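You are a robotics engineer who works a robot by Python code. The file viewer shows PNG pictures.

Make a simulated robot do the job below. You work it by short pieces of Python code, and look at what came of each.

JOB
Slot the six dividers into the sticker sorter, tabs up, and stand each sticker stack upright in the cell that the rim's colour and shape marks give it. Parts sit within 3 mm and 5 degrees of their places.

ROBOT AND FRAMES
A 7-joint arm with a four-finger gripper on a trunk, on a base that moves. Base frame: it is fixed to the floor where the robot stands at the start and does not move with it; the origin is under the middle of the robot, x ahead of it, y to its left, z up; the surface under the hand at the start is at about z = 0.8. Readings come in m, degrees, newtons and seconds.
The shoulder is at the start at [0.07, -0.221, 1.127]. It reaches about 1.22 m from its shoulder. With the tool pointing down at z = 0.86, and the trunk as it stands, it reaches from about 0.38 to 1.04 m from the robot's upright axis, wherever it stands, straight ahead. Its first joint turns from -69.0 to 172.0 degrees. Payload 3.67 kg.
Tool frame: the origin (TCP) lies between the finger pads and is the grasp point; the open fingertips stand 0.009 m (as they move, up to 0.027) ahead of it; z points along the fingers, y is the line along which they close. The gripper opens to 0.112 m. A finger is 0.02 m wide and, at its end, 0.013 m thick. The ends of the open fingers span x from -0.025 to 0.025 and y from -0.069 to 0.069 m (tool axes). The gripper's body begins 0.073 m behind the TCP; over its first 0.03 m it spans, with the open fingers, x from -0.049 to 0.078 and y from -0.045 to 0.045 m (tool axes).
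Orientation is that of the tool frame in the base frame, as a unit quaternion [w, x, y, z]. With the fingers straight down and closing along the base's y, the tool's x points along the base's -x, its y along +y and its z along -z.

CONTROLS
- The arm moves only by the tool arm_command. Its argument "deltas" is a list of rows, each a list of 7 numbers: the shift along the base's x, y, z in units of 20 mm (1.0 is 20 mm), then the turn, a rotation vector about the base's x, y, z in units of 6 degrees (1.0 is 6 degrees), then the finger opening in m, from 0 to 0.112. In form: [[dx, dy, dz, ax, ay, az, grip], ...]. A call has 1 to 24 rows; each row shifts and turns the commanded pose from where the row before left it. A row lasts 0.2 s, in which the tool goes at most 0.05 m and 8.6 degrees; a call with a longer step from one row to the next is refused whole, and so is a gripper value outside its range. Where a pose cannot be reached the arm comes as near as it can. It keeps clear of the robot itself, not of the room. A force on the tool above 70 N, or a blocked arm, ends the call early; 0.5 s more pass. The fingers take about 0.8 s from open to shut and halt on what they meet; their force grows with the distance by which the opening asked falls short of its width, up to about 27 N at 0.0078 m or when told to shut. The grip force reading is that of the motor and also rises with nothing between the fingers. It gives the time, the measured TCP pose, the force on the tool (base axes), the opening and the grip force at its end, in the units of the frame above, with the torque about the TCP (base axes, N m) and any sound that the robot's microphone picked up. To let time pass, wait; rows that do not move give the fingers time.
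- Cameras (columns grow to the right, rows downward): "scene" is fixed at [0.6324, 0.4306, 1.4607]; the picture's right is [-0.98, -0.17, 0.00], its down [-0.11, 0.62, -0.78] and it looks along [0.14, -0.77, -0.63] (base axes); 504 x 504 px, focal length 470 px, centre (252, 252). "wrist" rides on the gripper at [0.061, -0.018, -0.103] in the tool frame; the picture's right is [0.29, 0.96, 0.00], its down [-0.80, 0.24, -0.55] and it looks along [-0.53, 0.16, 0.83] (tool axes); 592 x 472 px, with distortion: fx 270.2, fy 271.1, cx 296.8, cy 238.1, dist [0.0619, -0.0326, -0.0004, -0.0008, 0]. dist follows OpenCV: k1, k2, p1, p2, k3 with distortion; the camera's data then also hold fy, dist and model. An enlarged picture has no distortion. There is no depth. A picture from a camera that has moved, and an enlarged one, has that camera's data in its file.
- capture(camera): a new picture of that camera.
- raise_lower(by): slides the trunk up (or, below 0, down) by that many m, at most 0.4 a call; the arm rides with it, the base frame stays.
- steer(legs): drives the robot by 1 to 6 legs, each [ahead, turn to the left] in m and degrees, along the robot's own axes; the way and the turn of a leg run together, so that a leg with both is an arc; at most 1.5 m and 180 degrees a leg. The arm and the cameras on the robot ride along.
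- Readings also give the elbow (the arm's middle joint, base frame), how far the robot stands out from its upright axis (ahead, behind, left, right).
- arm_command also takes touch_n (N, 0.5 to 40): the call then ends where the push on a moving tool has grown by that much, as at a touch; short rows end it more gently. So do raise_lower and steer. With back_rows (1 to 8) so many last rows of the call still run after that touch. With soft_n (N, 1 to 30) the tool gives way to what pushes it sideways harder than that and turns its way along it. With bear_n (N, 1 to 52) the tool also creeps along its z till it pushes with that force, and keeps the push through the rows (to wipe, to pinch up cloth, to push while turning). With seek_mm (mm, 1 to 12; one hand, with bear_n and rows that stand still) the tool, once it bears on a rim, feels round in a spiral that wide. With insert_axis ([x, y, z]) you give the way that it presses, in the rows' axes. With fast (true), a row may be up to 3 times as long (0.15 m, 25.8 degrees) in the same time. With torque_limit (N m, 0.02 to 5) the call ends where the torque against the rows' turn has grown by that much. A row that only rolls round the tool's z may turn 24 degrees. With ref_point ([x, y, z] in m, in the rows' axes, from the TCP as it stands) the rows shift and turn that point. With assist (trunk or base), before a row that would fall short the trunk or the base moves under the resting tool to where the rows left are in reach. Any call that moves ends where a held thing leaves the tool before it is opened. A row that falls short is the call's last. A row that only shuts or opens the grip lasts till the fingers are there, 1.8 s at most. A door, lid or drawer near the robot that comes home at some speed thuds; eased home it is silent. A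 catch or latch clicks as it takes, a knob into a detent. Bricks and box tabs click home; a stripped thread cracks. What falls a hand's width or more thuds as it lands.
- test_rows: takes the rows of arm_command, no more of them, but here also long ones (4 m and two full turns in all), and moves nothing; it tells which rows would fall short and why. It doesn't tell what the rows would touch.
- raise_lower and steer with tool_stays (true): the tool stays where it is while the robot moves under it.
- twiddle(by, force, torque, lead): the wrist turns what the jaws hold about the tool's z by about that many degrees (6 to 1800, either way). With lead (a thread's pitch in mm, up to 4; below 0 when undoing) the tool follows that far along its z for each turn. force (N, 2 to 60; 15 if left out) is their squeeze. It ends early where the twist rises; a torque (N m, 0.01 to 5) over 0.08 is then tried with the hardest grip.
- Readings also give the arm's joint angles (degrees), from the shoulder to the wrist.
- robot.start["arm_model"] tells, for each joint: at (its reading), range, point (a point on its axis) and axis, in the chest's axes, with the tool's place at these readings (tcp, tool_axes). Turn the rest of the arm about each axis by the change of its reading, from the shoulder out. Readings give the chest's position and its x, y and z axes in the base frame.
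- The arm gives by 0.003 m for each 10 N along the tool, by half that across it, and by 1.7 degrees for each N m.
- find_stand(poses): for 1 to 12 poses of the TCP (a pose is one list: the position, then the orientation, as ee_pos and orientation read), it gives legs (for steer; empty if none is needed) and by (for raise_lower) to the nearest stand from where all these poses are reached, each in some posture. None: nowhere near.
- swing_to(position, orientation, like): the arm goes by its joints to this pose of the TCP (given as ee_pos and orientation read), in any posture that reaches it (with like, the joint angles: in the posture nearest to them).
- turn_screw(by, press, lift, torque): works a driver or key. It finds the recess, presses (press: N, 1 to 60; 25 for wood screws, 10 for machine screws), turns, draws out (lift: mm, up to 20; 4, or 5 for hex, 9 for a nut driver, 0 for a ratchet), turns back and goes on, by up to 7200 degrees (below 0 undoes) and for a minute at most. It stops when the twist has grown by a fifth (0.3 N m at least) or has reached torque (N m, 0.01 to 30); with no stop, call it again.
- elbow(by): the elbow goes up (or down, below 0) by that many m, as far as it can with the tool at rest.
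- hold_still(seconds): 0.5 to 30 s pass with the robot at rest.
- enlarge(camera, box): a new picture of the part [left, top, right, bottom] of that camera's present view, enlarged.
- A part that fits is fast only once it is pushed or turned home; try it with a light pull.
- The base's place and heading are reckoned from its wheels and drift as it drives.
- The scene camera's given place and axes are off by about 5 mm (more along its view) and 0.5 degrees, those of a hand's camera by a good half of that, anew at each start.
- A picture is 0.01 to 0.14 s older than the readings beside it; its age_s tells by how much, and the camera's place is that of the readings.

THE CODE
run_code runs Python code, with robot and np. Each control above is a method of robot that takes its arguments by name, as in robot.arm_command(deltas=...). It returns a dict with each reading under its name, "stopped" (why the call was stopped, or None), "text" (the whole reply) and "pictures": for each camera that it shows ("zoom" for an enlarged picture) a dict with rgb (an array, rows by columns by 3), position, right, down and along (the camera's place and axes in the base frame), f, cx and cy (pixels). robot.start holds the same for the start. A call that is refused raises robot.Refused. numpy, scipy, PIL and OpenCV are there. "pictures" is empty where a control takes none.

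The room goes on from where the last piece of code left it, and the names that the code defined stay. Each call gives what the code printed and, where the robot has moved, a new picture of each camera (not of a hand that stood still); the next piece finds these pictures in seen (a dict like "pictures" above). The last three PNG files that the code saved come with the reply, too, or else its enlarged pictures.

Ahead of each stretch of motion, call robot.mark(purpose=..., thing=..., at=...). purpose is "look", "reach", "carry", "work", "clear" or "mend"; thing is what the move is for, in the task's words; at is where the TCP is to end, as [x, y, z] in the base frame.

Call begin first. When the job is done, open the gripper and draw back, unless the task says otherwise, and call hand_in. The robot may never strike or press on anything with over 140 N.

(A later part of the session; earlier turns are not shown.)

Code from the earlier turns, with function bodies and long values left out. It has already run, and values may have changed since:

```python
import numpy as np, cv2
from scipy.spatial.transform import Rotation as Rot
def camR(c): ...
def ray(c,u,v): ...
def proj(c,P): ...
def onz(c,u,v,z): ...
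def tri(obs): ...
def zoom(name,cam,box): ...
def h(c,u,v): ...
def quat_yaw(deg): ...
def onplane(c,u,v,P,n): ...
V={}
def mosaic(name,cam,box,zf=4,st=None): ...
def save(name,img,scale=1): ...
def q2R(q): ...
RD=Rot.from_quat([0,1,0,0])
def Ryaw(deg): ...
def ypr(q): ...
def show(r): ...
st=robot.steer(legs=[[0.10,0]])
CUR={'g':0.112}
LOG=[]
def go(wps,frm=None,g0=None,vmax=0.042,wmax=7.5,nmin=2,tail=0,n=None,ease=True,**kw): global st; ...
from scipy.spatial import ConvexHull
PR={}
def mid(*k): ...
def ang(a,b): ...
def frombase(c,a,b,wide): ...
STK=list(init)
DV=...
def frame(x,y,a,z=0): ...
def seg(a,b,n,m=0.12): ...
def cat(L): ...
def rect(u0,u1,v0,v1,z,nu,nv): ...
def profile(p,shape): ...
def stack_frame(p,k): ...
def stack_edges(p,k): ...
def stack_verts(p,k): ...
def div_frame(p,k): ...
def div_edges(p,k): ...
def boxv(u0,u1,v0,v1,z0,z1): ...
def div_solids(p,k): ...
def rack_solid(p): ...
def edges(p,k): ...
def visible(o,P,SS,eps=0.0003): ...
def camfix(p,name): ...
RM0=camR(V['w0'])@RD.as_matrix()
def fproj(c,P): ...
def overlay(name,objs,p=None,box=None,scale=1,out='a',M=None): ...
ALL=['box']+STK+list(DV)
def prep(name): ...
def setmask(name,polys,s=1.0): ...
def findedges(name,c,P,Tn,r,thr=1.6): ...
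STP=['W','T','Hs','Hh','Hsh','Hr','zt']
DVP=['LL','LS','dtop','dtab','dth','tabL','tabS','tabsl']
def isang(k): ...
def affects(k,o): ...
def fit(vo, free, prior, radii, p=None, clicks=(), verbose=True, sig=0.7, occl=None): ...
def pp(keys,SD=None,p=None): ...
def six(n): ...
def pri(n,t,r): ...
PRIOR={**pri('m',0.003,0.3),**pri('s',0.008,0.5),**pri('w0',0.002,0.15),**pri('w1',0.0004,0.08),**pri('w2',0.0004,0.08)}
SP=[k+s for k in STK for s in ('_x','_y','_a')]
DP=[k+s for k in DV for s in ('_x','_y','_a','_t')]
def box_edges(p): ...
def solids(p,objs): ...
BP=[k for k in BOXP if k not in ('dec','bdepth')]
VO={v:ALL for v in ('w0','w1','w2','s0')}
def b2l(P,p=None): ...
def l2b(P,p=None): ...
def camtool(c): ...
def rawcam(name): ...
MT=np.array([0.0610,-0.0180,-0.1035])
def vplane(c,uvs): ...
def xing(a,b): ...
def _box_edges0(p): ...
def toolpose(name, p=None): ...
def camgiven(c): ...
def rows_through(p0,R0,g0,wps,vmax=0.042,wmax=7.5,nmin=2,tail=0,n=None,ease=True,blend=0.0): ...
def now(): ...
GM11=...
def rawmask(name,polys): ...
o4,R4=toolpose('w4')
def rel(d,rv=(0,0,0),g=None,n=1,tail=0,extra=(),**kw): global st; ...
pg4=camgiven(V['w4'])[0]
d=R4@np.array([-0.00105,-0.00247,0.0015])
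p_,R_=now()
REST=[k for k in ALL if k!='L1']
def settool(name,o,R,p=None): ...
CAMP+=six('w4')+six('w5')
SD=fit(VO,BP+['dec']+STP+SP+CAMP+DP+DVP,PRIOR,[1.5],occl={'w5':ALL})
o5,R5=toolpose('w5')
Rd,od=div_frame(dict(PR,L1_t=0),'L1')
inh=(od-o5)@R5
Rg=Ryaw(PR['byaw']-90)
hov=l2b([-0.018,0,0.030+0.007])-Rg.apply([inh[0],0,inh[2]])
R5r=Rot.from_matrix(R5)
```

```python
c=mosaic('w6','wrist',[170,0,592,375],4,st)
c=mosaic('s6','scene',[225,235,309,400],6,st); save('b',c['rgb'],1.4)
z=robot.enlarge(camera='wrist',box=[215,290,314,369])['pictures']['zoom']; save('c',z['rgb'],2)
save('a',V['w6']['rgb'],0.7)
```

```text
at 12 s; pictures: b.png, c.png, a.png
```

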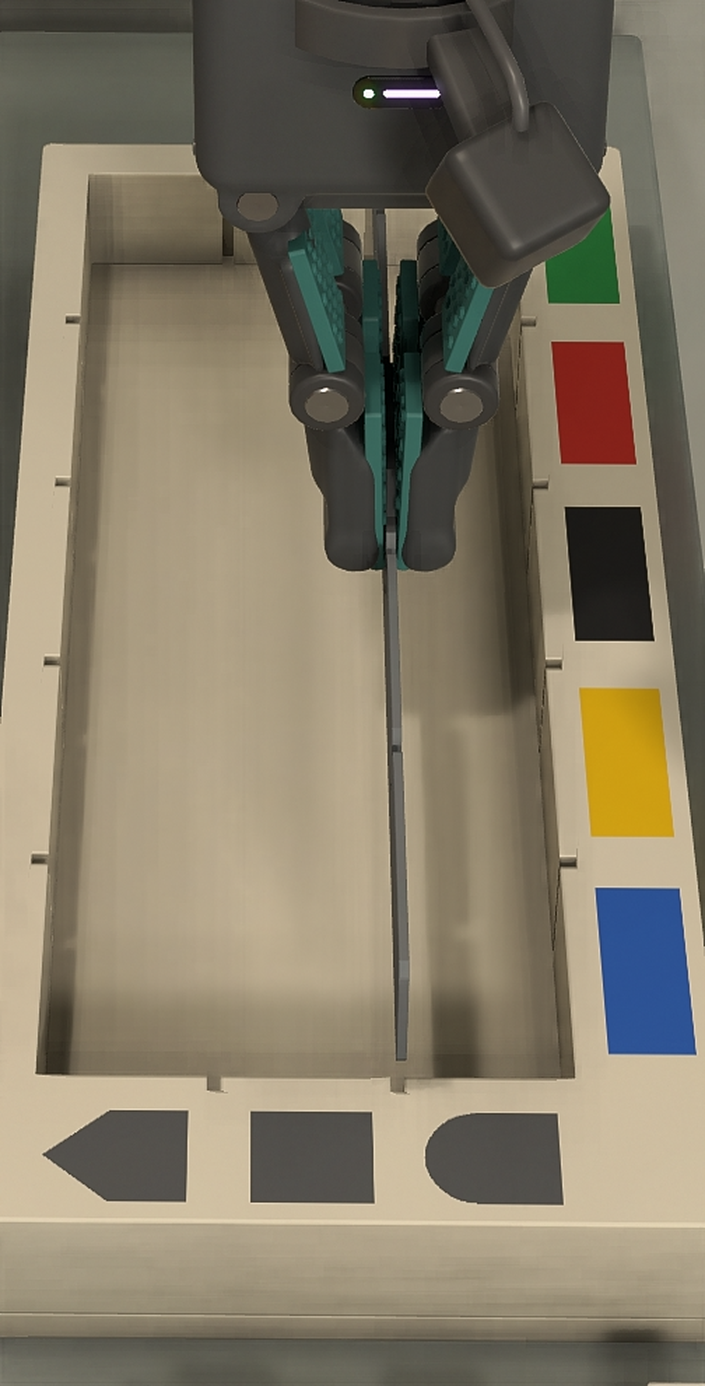

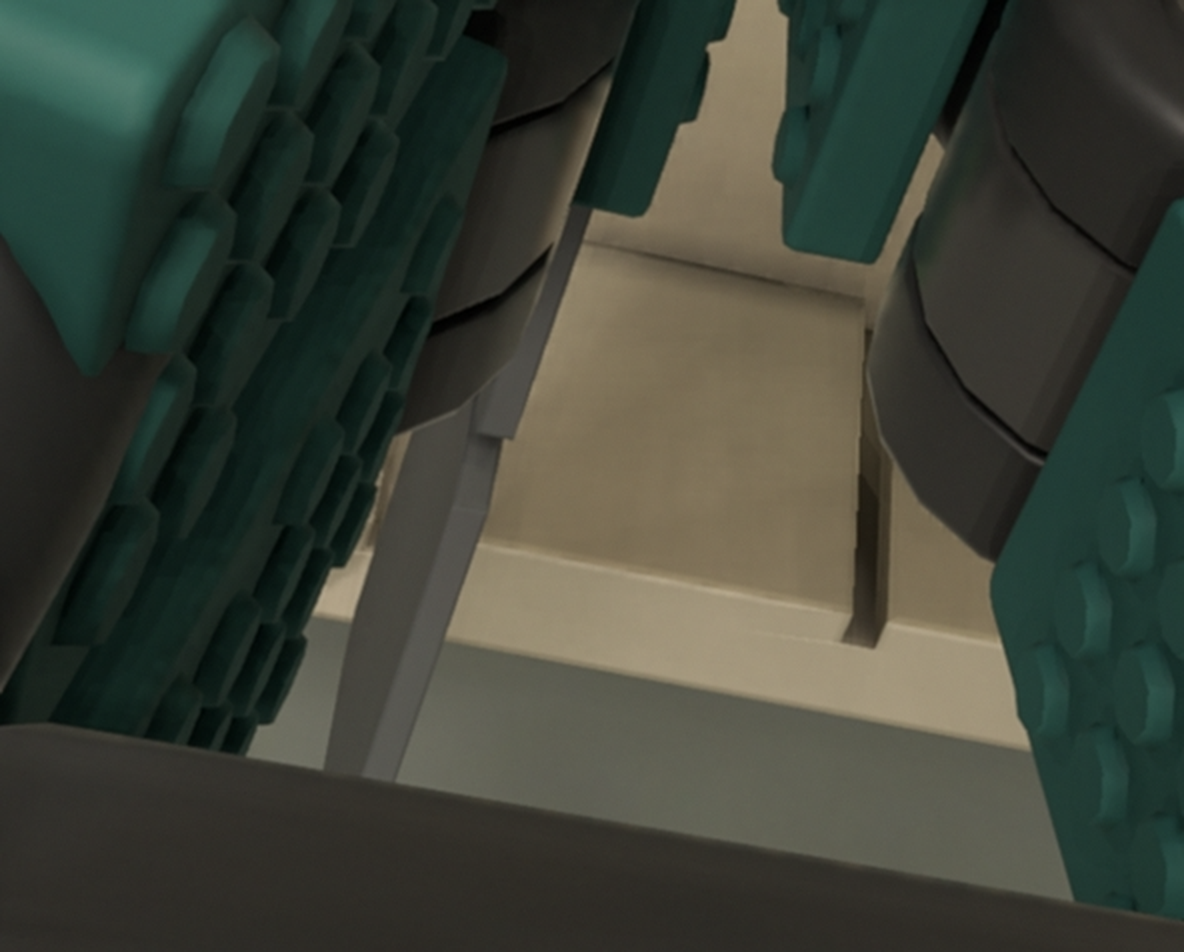

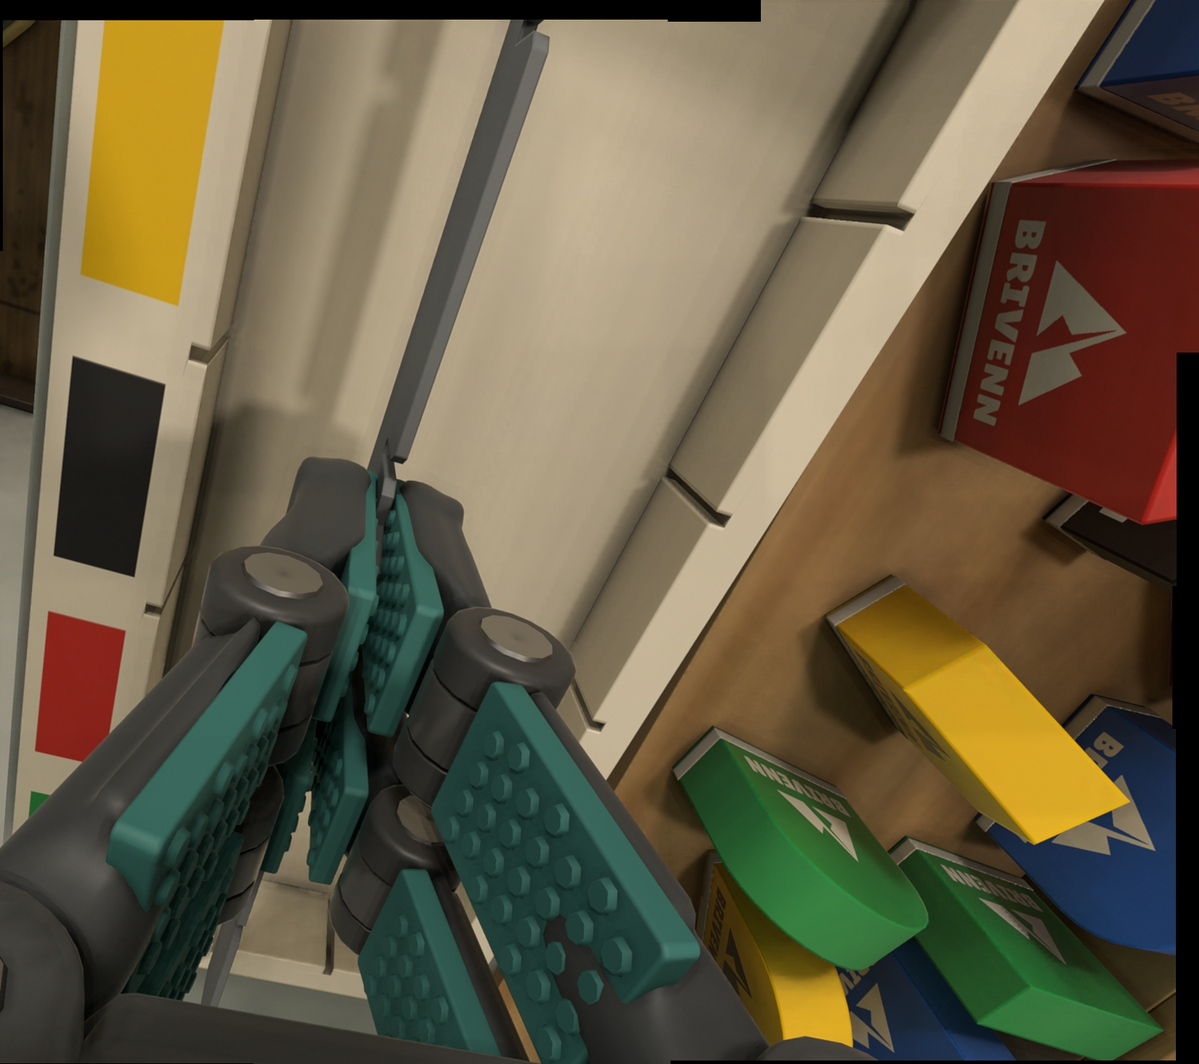

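```python
def finger_hulls(gap,grow=0.0):
    H=[]; yk=gap/2+0.0132; zk=-0.0803+np.sqrt(0.0552**2-(yk-0.0265)**2); a=np.linspace(0,2*np.pi,12,endpoint=False); g=gap/2
    for s in (-1,1):
        for x0,x1 in ((0.005-grow,0.0255+grow),(-0.0255-grow,-0.005+grow)):
            ex_=lambda pr:np.array([(x,s*y,z) for x in (x0,x1) for y,z in pr])
            H.append(ex_([(g,zk+0.0495+grow),(g+0.010+grow,zk+0.0505+grow),(g+0.0138+grow,zk+0.045),(g+0.0138+grow,zk+0.028),(g,zk+0.028)]))
            H.append(ex_([(g,zk+0.028),(g+0.0125+grow,zk+0.028),(g+0.019+grow,zk+0.005),(g+0.0003,zk+0.005-grow)]))
            H.append(ex_([(yk+(0.0087+grow)*np.cos(t),zk+(0.0087+grow)*np.sin(t)) for t in a]))
            d=np.array([yk-0.0265,zk+0.0803])/0.0552; n=np.array([d[1],-d[0]]); p0=np.array([0.0265,-0.0803])
            H.append(ex_([p0+d*l+n*w for l,w in ((0,0.0075+grow),(0.052,0.007+grow),(0.052,-0.006),(0,-0.0075))]))
            H.append(ex_([p0+d*l+n*w for l,w in ((0.017,-0.006),(0.047+grow,-0.006),(0.047+grow,-0.0115-grow),(0.017,-0.0115-grow))]))
    return H
def body_hulls(cam=True):
    H=[boxv(-0.029,0.029,-0.039,0.039,-0.145,-0.0765),boxv(-0.035,0.035,-0.035,0.035,-0.28,-0.14)]
    for s in (-1,1): H.append(boxv(-0.028,0.028,s*0.0265-0.009,s*0.0265+0.009,-0.08,-0.072))
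    if cam: H.append(boxv(-0.0135,0.0135,-0.0135,0.0135,-0.027,0.002)@RM0+MT+[0.002,0.001,0])
    return H
GP={}   # view -> (wrist view giving the tool pose)
def grip_solids(p,v):
    if v not in GP: return []
    o,R=toolpose(GP[v],p); gap=max(V[GP[v]]['gap'],0.002)
    return [ConvexHull(h@R.T+o).equations for h in finger_hulls(gap,0.0006)+body_hulls(V[v]['cam']=='scene')]
PR.update(dH=0.030,dc=0.002,nw=0.0026,nd=0.015); DVP+=['dH','dc','nw','nd']
HELD={}
def div_edges(p,k):
    L=[];t=p['dth']/2;lg=k[0]=='L';hl=(p['LL'] if lg else p['LS'])/2;tb=p['tabL'] if lg else p['tabS'];sl=p['tabsl'];H=p['dH'];c=p['dc'];w=p['nw']/2
    full=k in HELD
    for s in (-t,t):
        L.append(seg((s,-tb,p['dtab']),(s,tb,p['dtab']),5))
        for e in (-1,1):
            L.append(seg((s,e*tb,p['dtab']),(s,e*(tb+sl),0),3,0.25))
            L.append(seg((s,e*hl,-0.003),(s,e*hl,-H+0.002 if full else -0.017),8 if full else 4))
            if lg: L+=[seg((s,e*0.033,0),(s,e*0.079,0),10,0.05),seg((s,e*0.089,0),(s,e*0.138,0),10,0.05)]
            else: L.append(seg((s,e*0.016,0),(s,e*hl,0),10,0.06))
            if full:
                L.append(seg((s,e*0.022,-H),(s,e*hl,-H),16 if lg else 8,0.04))
                if lg:
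                    for yc in (0.028,0.084):
                        for q in (-1,1): L.append(seg((s,e*yc+q*w,-c-0.001),(s,e*yc+q*w,-p['nd']),3))
                else:
                    for q in (-1,1): L.append(seg((s,e*0.018+q*w,-H+c+0.001),(s,e*0.018+q*w,-H+p['nd']),3))
    if full:
        for e in (-1,1):
            L+=[seg((-t,e*hl,-H),(t,e*hl,-H),3,0.4),seg((-t,e*tb,p['dtab']),(t,e*tb,p['dtab']),2,0.4)]
            if lg:
                L.append(seg((-t,e*hl,-c),(t,e*hl,-c),2,0.4))
                for yc in (0.028,0.084):
                    for q in (-1,1): L.append(seg((-t,e*yc+q*(w+c),0),(t,e*yc+q*(w+c),0),2,0.4))
            else: L.append(seg((-t,e*hl,0),(t,e*hl,0),3,0.4))
    P,Tn=cat(L);R,t=div_frame(p,k); return P@R.T+t,Tn@R.T
def div_solids(p,k):
    t=p['dth']/2;lg=k[0]=='L';hl=(p['LL'] if lg else p['LS'])/2;tb=p['tabL'] if lg else p['tabS'];R,o=div_frame(p,k)
    tab=np.array([(s,e*w,z) for s in (-t,t) for e in (-1,1) for w,z in ((tb,p['dtab']),(tb+p['tabsl'],0))])
    return [boxv(-t,t,-hl,hl,-p['dH'],0)@R.T+o,tab@R.T+o]
def visible(o,P,SS,eps=0.00005):
    vis=np.ones(len(P),bool); D=P-o
    for E in SS:
        n=E[:,:3];d=E[:,3]+eps; a=o@n.T+d; b=D@n.T
        with np.errstate(divide='ignore',invalid='ignore'): tt=-a/b
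        tin=np.where(b<0,tt,-np.inf).max(1); tout=np.where(b>0,tt,np.inf).min(1)
        vis&=~((tin<tout)&(tin<1)&(tout>0))
    return vis
import inspect
_solids1=solids
CV={'v':None}
_camfix0=camfix
def camfix(p,name):
    CV['v']=name; return _camfix0(p,name)
def solids(p,objs): return _solids1(p,objs)+grip_solids(p,CV['v'])
def newheld(k,R,o):
    HELD[k]=1;DV[k]=1; a=Rot.from_matrix(R).as_euler('yxz',degrees=True)
    PR.update({k+'_x':o[0],k+'_y':o[1],k+'_z':o[2],k+'_t':a[0],k+'_r':a[1],k+'_a':a[2]})
def hp(k): return [k+s for s in ('_x','_y','_z','_a','_t','_r')]
GP.update(w6='w6',s6='w6',w5='w5',s5='w5')
SD=fit({'w6':['box']+STK},six('w6'),pri('w6',0.003,0.3),[20,14,10,6,4,2]); pp(six('w6'),SD)
o6,R6=toolpose('w6'); print(o6,(Rot.from_matrix(R6)*RD.inv()).as_euler('ZYX',degrees=True))
Rinh=R5.T@Rd
newheld('LH6',R6@Rinh,o6+R6@inh); pp(hp('LH6'))
overlay('w6',['box','LH6']+STK,scale=0.8);overlay('s6',['box','LH6'],box=(200,600,400,830),scale=5,out='b');overlay('w6',['box','LH6'],box=(250,1200,550,1460),scale=4,out='c')
```

```text
w6 248 med 0.34 in1 0.9 | 
w6_tx=0.99(0.06)  w6_ty=-0.84(0.09)  w6_tz=2.03(0.04)  w6_rx=0.07(0.03)  w6_ry=0.05(0.02)  w6_rz=0.09(0.01)
[ 0.7089 -0.176   0.8883] [-80.5445   0.0161  -0.5034]
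LH6_x=708.78  LH6_y=-175.23  LH6_z=876.60  LH6_a=9.55  LH6_t=0.57  LH6_r=0.11
at 12 s; pictures: a.png, b.png, c.png
```

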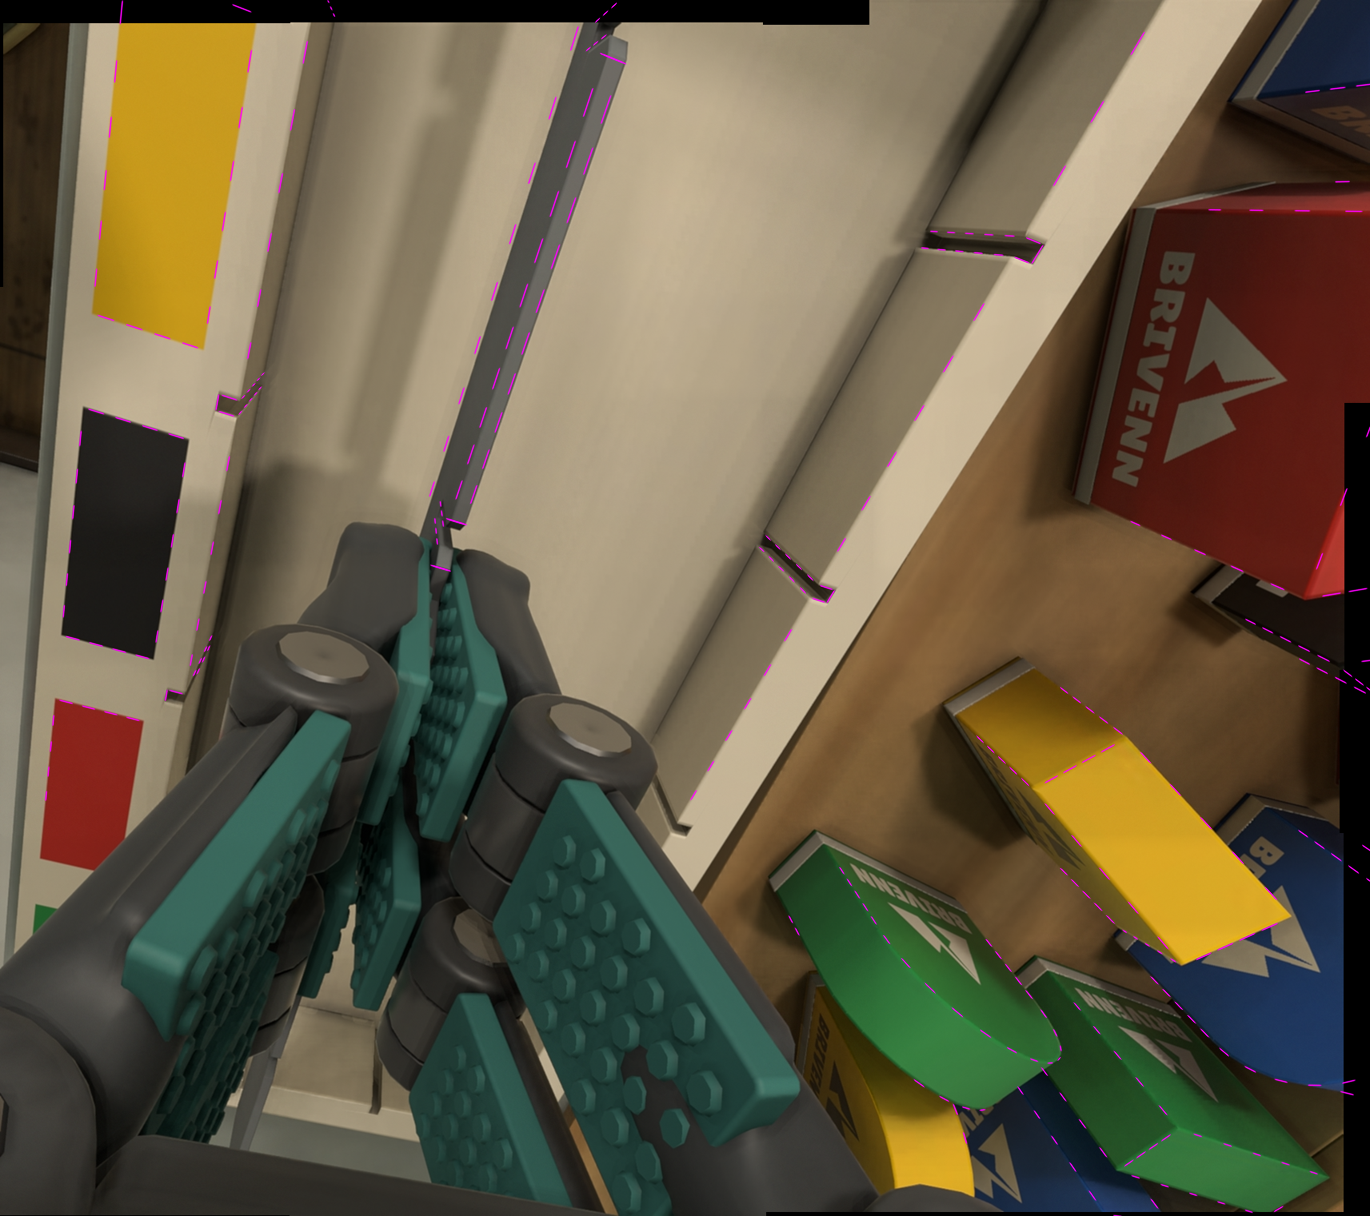

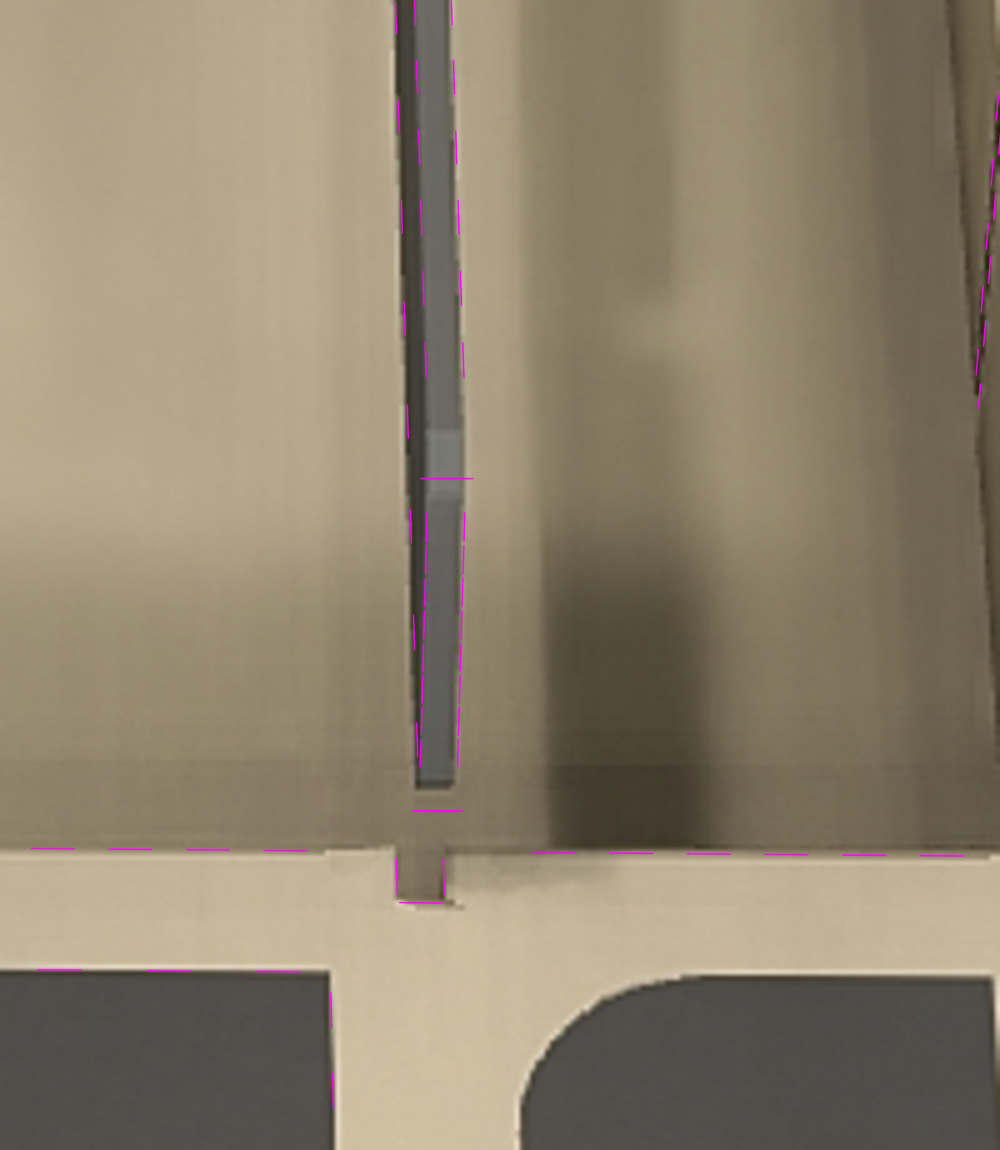

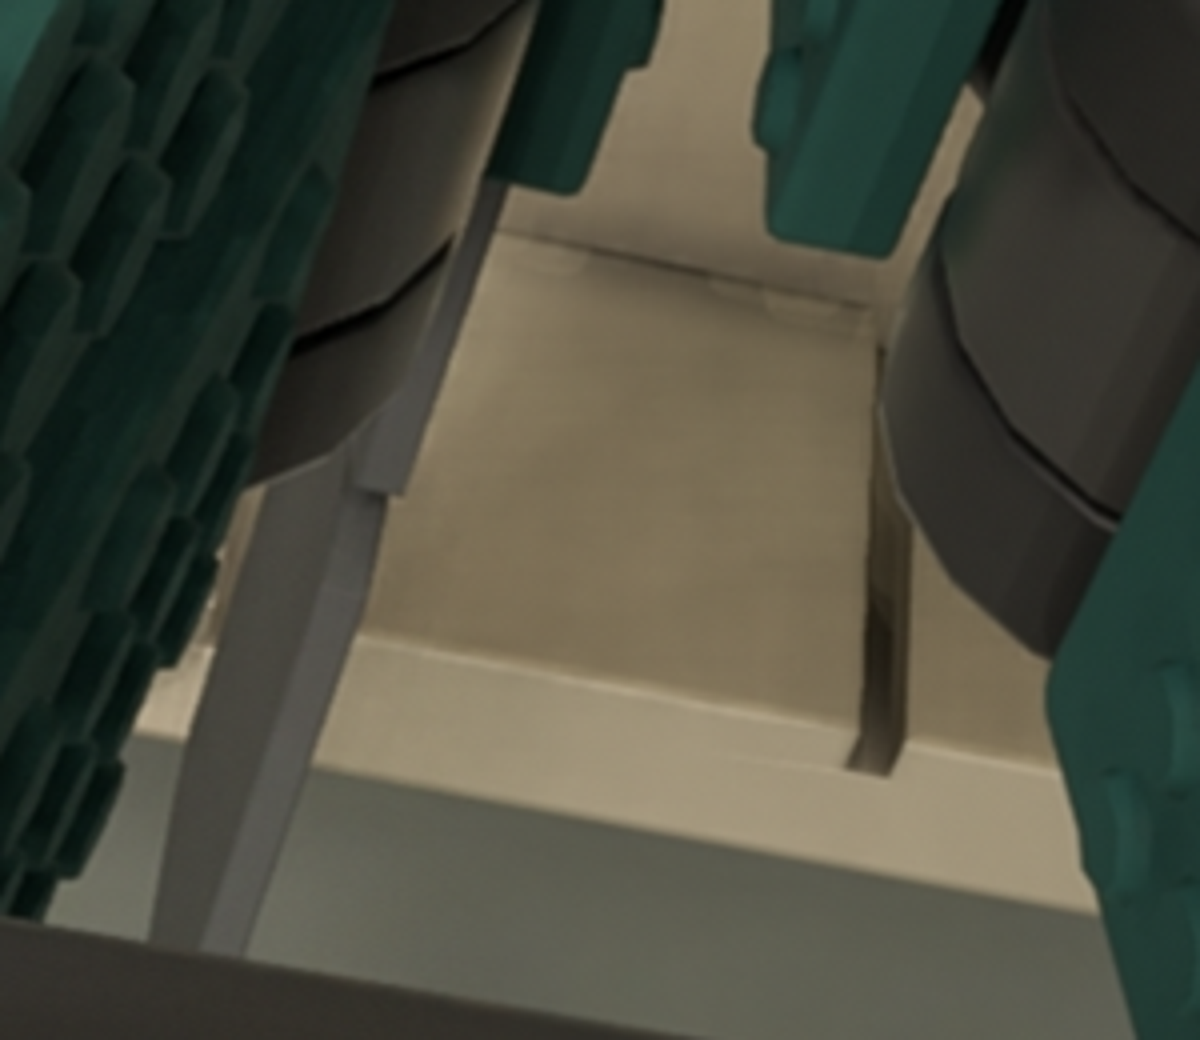

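```python
def body_hulls(cam=True):
    H=[boxv(-0.029,0.029,-0.039,0.039,-0.145,-0.0825),boxv(-0.035,0.035,-0.035,0.035,-0.28,-0.14)]
    for s in (-1,1): H.append(boxv(-0.028,0.028,s*0.0265-0.008,s*0.0265+0.008,-0.083,-0.0725))
    if cam: H.append(boxv(-0.0135,0.0135,-0.0135,0.0135,-0.027,0.002)@RM0+MT+[0.002,0.001,0])
    return H
def drawgrip(v,scale=0.8,out='a',box=None):
    c=camfix(PR,v);img=c['rgb'].copy();o,R=toolpose(GP[v]); gap=max(V[GP[v]]['gap'],0.002)
    for h_ in finger_hulls(gap,0.0)+body_hulls(V[v]['cam']=='scene'):
        P=h_@R.T+o
        if ((P-c['position'])@c['along']).min()<0.005: continue
        cv2.polylines(img,[cv2.convexHull(fproj(c,P).astype(np.int32))],True,(255,255,0),1)
    save(out,img,scale)
drawgrip('w6');drawgrip('s6',1.3,'b')
```

```text
at 12 s; pictures: a.png, b.png
```

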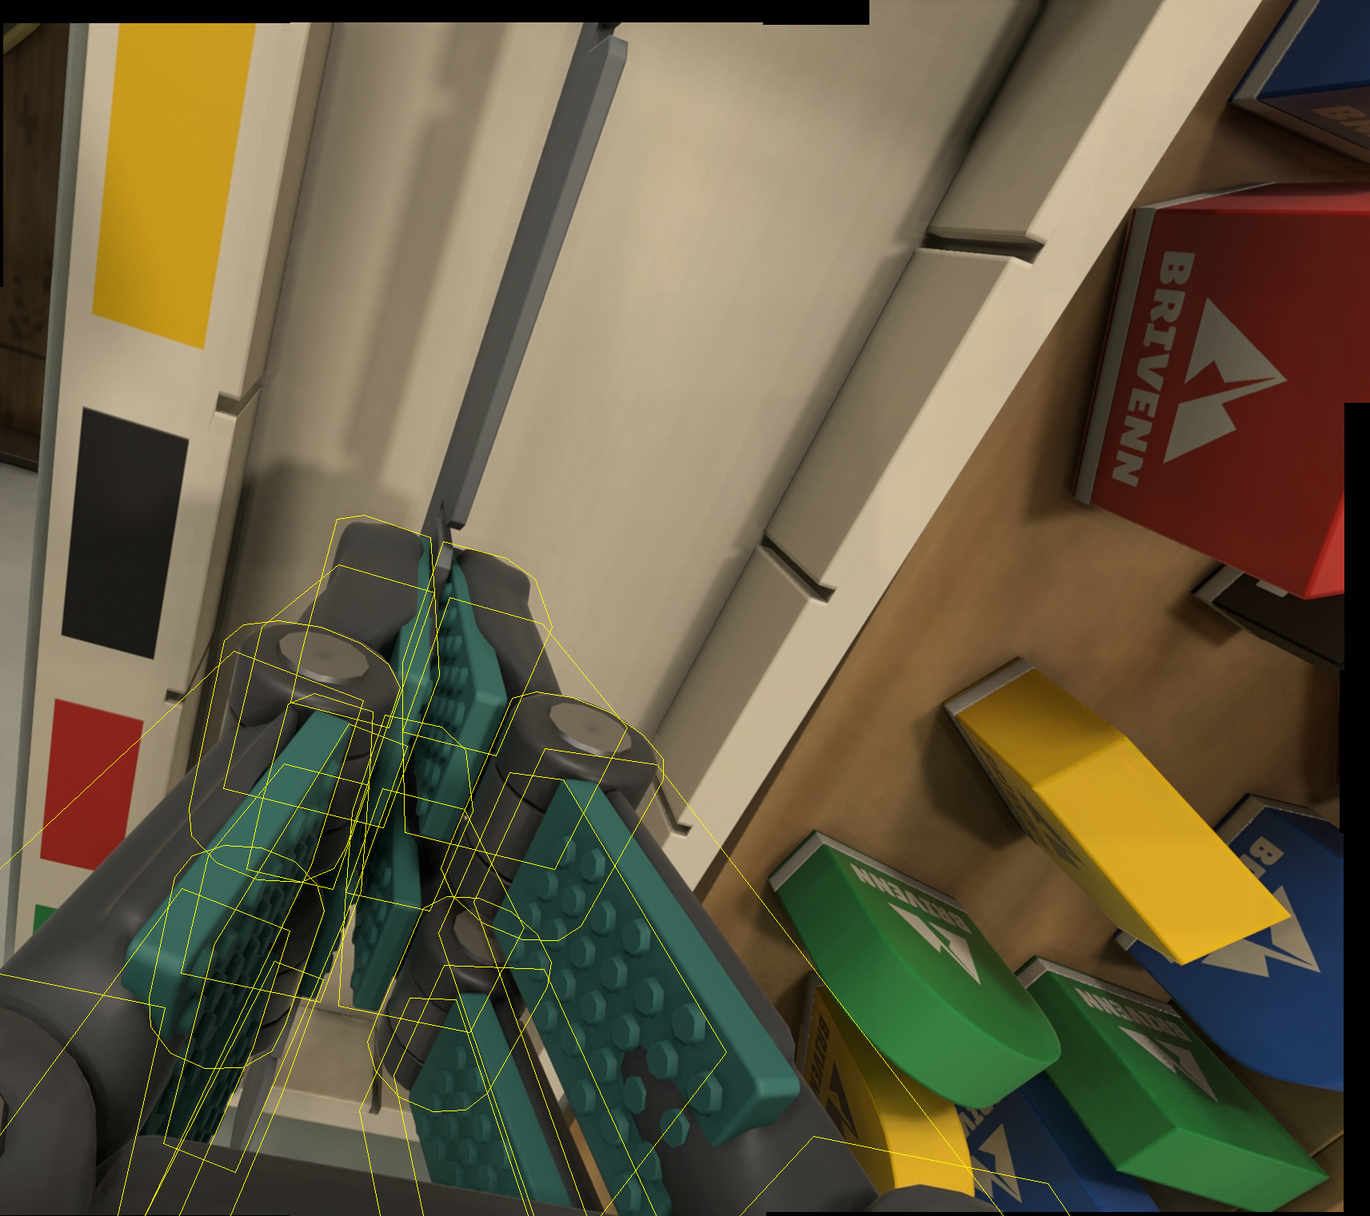

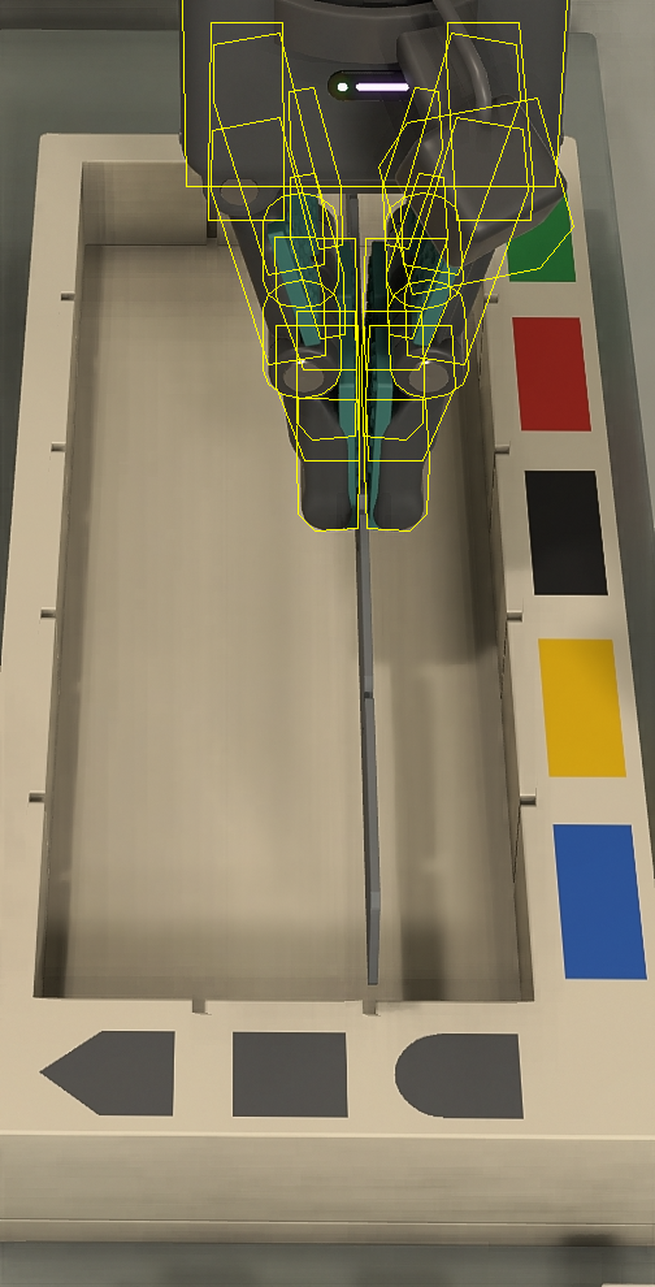

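```python
def finger_hulls(gap,grow=0.0):
    H=[]; yk=gap/2+0.0132; zk=-0.0803+np.sqrt(0.0552**2-(yk-0.0265)**2); a=np.linspace(0,2*np.pi,12,endpoint=False); g=gap/2
    for s in (-1,1):
        for x0,x1 in ((0.005-grow,0.0255+grow),(-0.0255-grow,-0.005+grow)):
            ex_=lambda pr,m=0:np.array([(x,s*y,z) for x in (x0+m,x1-m) for y,z in pr])
            H.append(ex_([(g,zk+0.0495+grow),(g+0.010+grow,zk+0.0505+grow),(g+0.0138+grow,zk+0.045),(g+0.0138+grow,zk+0.028),(g,zk+0.028)]))
            H.append(ex_([(g,zk+0.028),(g+0.0125+grow,zk+0.028),(g+0.018+grow,zk+0.005),(g+0.001,zk+0.005-grow)]))
            H.append(ex_([(yk+(0.008+grow)*np.cos(t),zk+(0.008+grow)*np.sin(t)) for t in a]))
            d=np.array([yk-0.0265,zk+0.0803])/0.0552; n=np.array([d[1],-d[0]]); p0=np.array([0.0265,-0.0803])
            H.append(ex_([p0+d*l+n*w for l,w in ((0,0.0055+grow),(0.052,0.0055+grow),(0.052,-0.005),(0,-0.005))],0.001))
            H.append(ex_([p0+d*l+n*w for l,w in ((0.014,-0.005),(0.045+grow,-0.005),(0.045+grow,-0.0082-grow),(0.014,-0.0082-grow))]))
    return H
def grip_solids(p,v):
    if v not in GP: return []
    o,R=toolpose(GP[v],p); gap=max(V[GP[v]]['gap'],0.002)
    return [ConvexHull(h@R.T+o).equations for h in finger_hulls(gap,0.0002)+body_hulls(V[v]['cam']=='scene')]
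def corners(k,p=None):
    p=p or PR;R,o=div_frame(p,k);hl=(p['LL'] if k[0]=='L' else p['LS'])/2
    return b2l(np.array([[0,-hl,-p['dH']],[0,hl,-p['dH']],[0,-hl,0],[0,hl,0]])@R.T+o,p)*1000
PR.update(dH=0.028,dc=0.0027,LL=0.284,LS=0.112)
VO['w6']=['box','LH6']+STK;VO['s6']=['box','LH6'];PRIOR.update(pri('w6',0.0008,0.1));CAMP+=six('w6')
SD=fit({v:VO[v] for v in ('w6','s6')},six('w6')+hp('LH6')+['dH','dc','nw','nd'],pri('w6',0.003,0.3),[5,4,3,2,1.5]); pp(six('w6')+hp('LH6')+['dH','dc','nw','nd'],SD); print(corners('LH6'))
SD=fit(VO,BP+['dec']+STP+SP+CAMP+DP+DVP+hp('LH6'),PRIOR,[2,1.5],occl={'w5':ALL})
pp(BP+['dec']+STP,SD); pp(CAMP,SD);pp(DVP+hp('LH6'),SD); print(corners('LH6'))
overlay('w6',['box','LH6'],box=(400,0,900,760),scale=1.8);overlay('s6',['box','LH6'],box=(200,600,400,830),scale=5,out='b');overlay('w6',['box','LH6'],box=(250,1200,550,1460),scale=4,out='c')
```

```text
w6 349 med 0.32 in1 0.89 | s6 427 med 0.25 in1 0.9 | 
w6_tx=0.72(0.05)  w6_ty=-0.76(0.07)  w6_tz=1.77(0.05)  w6_rx=0.02(0.02)  w6_ry=-0.03(0.02)  w6_rz=0.11(0.01)  LH6_x=708.85(0.02)  LH6_y=-175.05(0.04)  LH6_z=876.83(0.10)  LH6_a=9.53(0.01)  LH6_t=0.54(0.07)  LH6_r=0.22(0.06)  dH=28.31(0.21)  dc=1.70(0.06)  nw=3.01(0.12)  nd=16.29(4.00)
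[[ -18.448  -141.705     8.4689]
 [ -18.5403  142.2928    9.5772]
 [ -18.1827 -141.8154   36.7754]
 [ -18.275   142.1824   37.8838]]
w0 1322 med 0.25 in1 0.96 | w1 1355 med 0.21 in1 0.94 | w2 846 med 0.23 in1 0.9 | s0 1316 med 0.16 in1 0.94 | w3 555 med 0.23 in1 0.9 | w4 266 med 0.23 in1 0.92 | w5 196 med 0.45 in1 0.77 | w6 350 med 0.28 in1 0.92 | s6 428 med 0.23 in1 0.9 | 
bx=726.74(0.39)  by=-171.95(0.51)  byaw=9.48(0.11)  bz=839.11(1.35)  ba=52.99(0.02)  bb=139.03(0.04)  pv=56.00(0.01)  pu=36.00(0.04)  cu0=-77.06(0.03)  cu1=-59.87(0.02)  cl=20.93(0.02)  sq0=147.35(0.08)  sq1=168.43(0.08)  sqw=10.65(0.06)  sw=1.29(0.01)  sd=3.45(0.03)  sqw2=12.92(0.06)  dec=0.25(0.04)  W=49.92(0.02)  T=17.99(0.01)  Hs=46.74(1.36)  Hh=56.76(1.36)  Hsh=26.81(1.36)  Hr=52.62(1.36)  zt=818.60(0.49)
m_tx=2.99(0.55)  m_ty=1.02(0.19)  m_tz=0.90(1.36)  m_rx=-0.11(0.04)  m_ry=0.26(0.04)  m_rz=-0.29(0.11)  s_tx=1.25(1.24)  s_ty=15.34(0.63)  s_tz=7.68(1.37)  s_rx=0.16(0.01)  s_ry=-0.03(0.02)  s_rz=0.05(0.11)  w0_tx=1.78(0.51)  w0_ty=0.28(0.66)  w0_tz=-0.45(0.26)  w0_rx=-0.02(0.04)  w0_ry=0.07(0.04)  w0_rz=0.01(0.04)  w1_tx=-1.34(0.51)  w1_ty=0.42(0.54)  w1_tz=0.82(0.26)  w1_rx=-0.00(0.04)  w1_ry=-0.16(0.04)  w1_rz=-0.03(0.04)  w2_tx=0.21(0.37)  w2_ty=-0.26(0.33)  w2_tz=-1.41(0.26)  w2_rx=0.02(0.04)  w2_ry=0.05(0.04)  w2_rz=-0.04(0.04)  w3_tx=0.10(0.34)  w3_ty=-0.08(0.40)  w3_tz=-0.19(0.27)  w3_rx=0.02(0.04)  w3_ry=-0.03(0.04)  w3_rz=0.02(0.04)  w4_tx=-0.63(0.34)  w4_ty=0.52(0.42)  w4_tz=1.37(0.27)  w4_rx=-0.02(0.04)  w4_ry=0.05(0.04)  w4_rz=0.01(0.04)  w5_tx=0.80(0.34)  w5_ty=-0.30(0.42)  w5_tz=-0.38(0.27)  w5_rx=0.02(0.05)  w5_ry=-0.05(0.05)  w5_rz=-0.02(0.04)  w6_tx=0.57(0.34)  w6_ty=-0.50(0.50)  w6_tz=1.53(0.26)  w6_rx=0.02(0.04)  w6_ry=-0.03(0.04)  w6_rz=0.09(0.04)
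LL=283.83(0.16)  LS=111.94(0.08)  dtop=889.17(1.35)  dtab=11.05(0.04)  dth=2.00(0.01)  tabL=17.09(0.05)  tabS=11.02(0.04)  tabsl=2.97(0.08)  dH=28.44(0.22)  dc=1.71(0.06)  nw=2.99(0.13)  nd=16.31(4.00)  LH6_x=708.72(0.39)  LH6_y=-174.76(0.52)  LH6_z=876.46(1.35)  LH6_a=9.49(0.11)  LH6_t=0.51(0.07)  LH6_r=0.21(0.06)
[[ -18.4687 -141.6054    8.3837]
 [ -18.5237  142.2205    9.4345]
 [ -18.2136 -141.7106   36.8221]
 [ -18.2686  142.1153   37.8729]]
at 12 s; pictures: a.png, b.png, c.png
```

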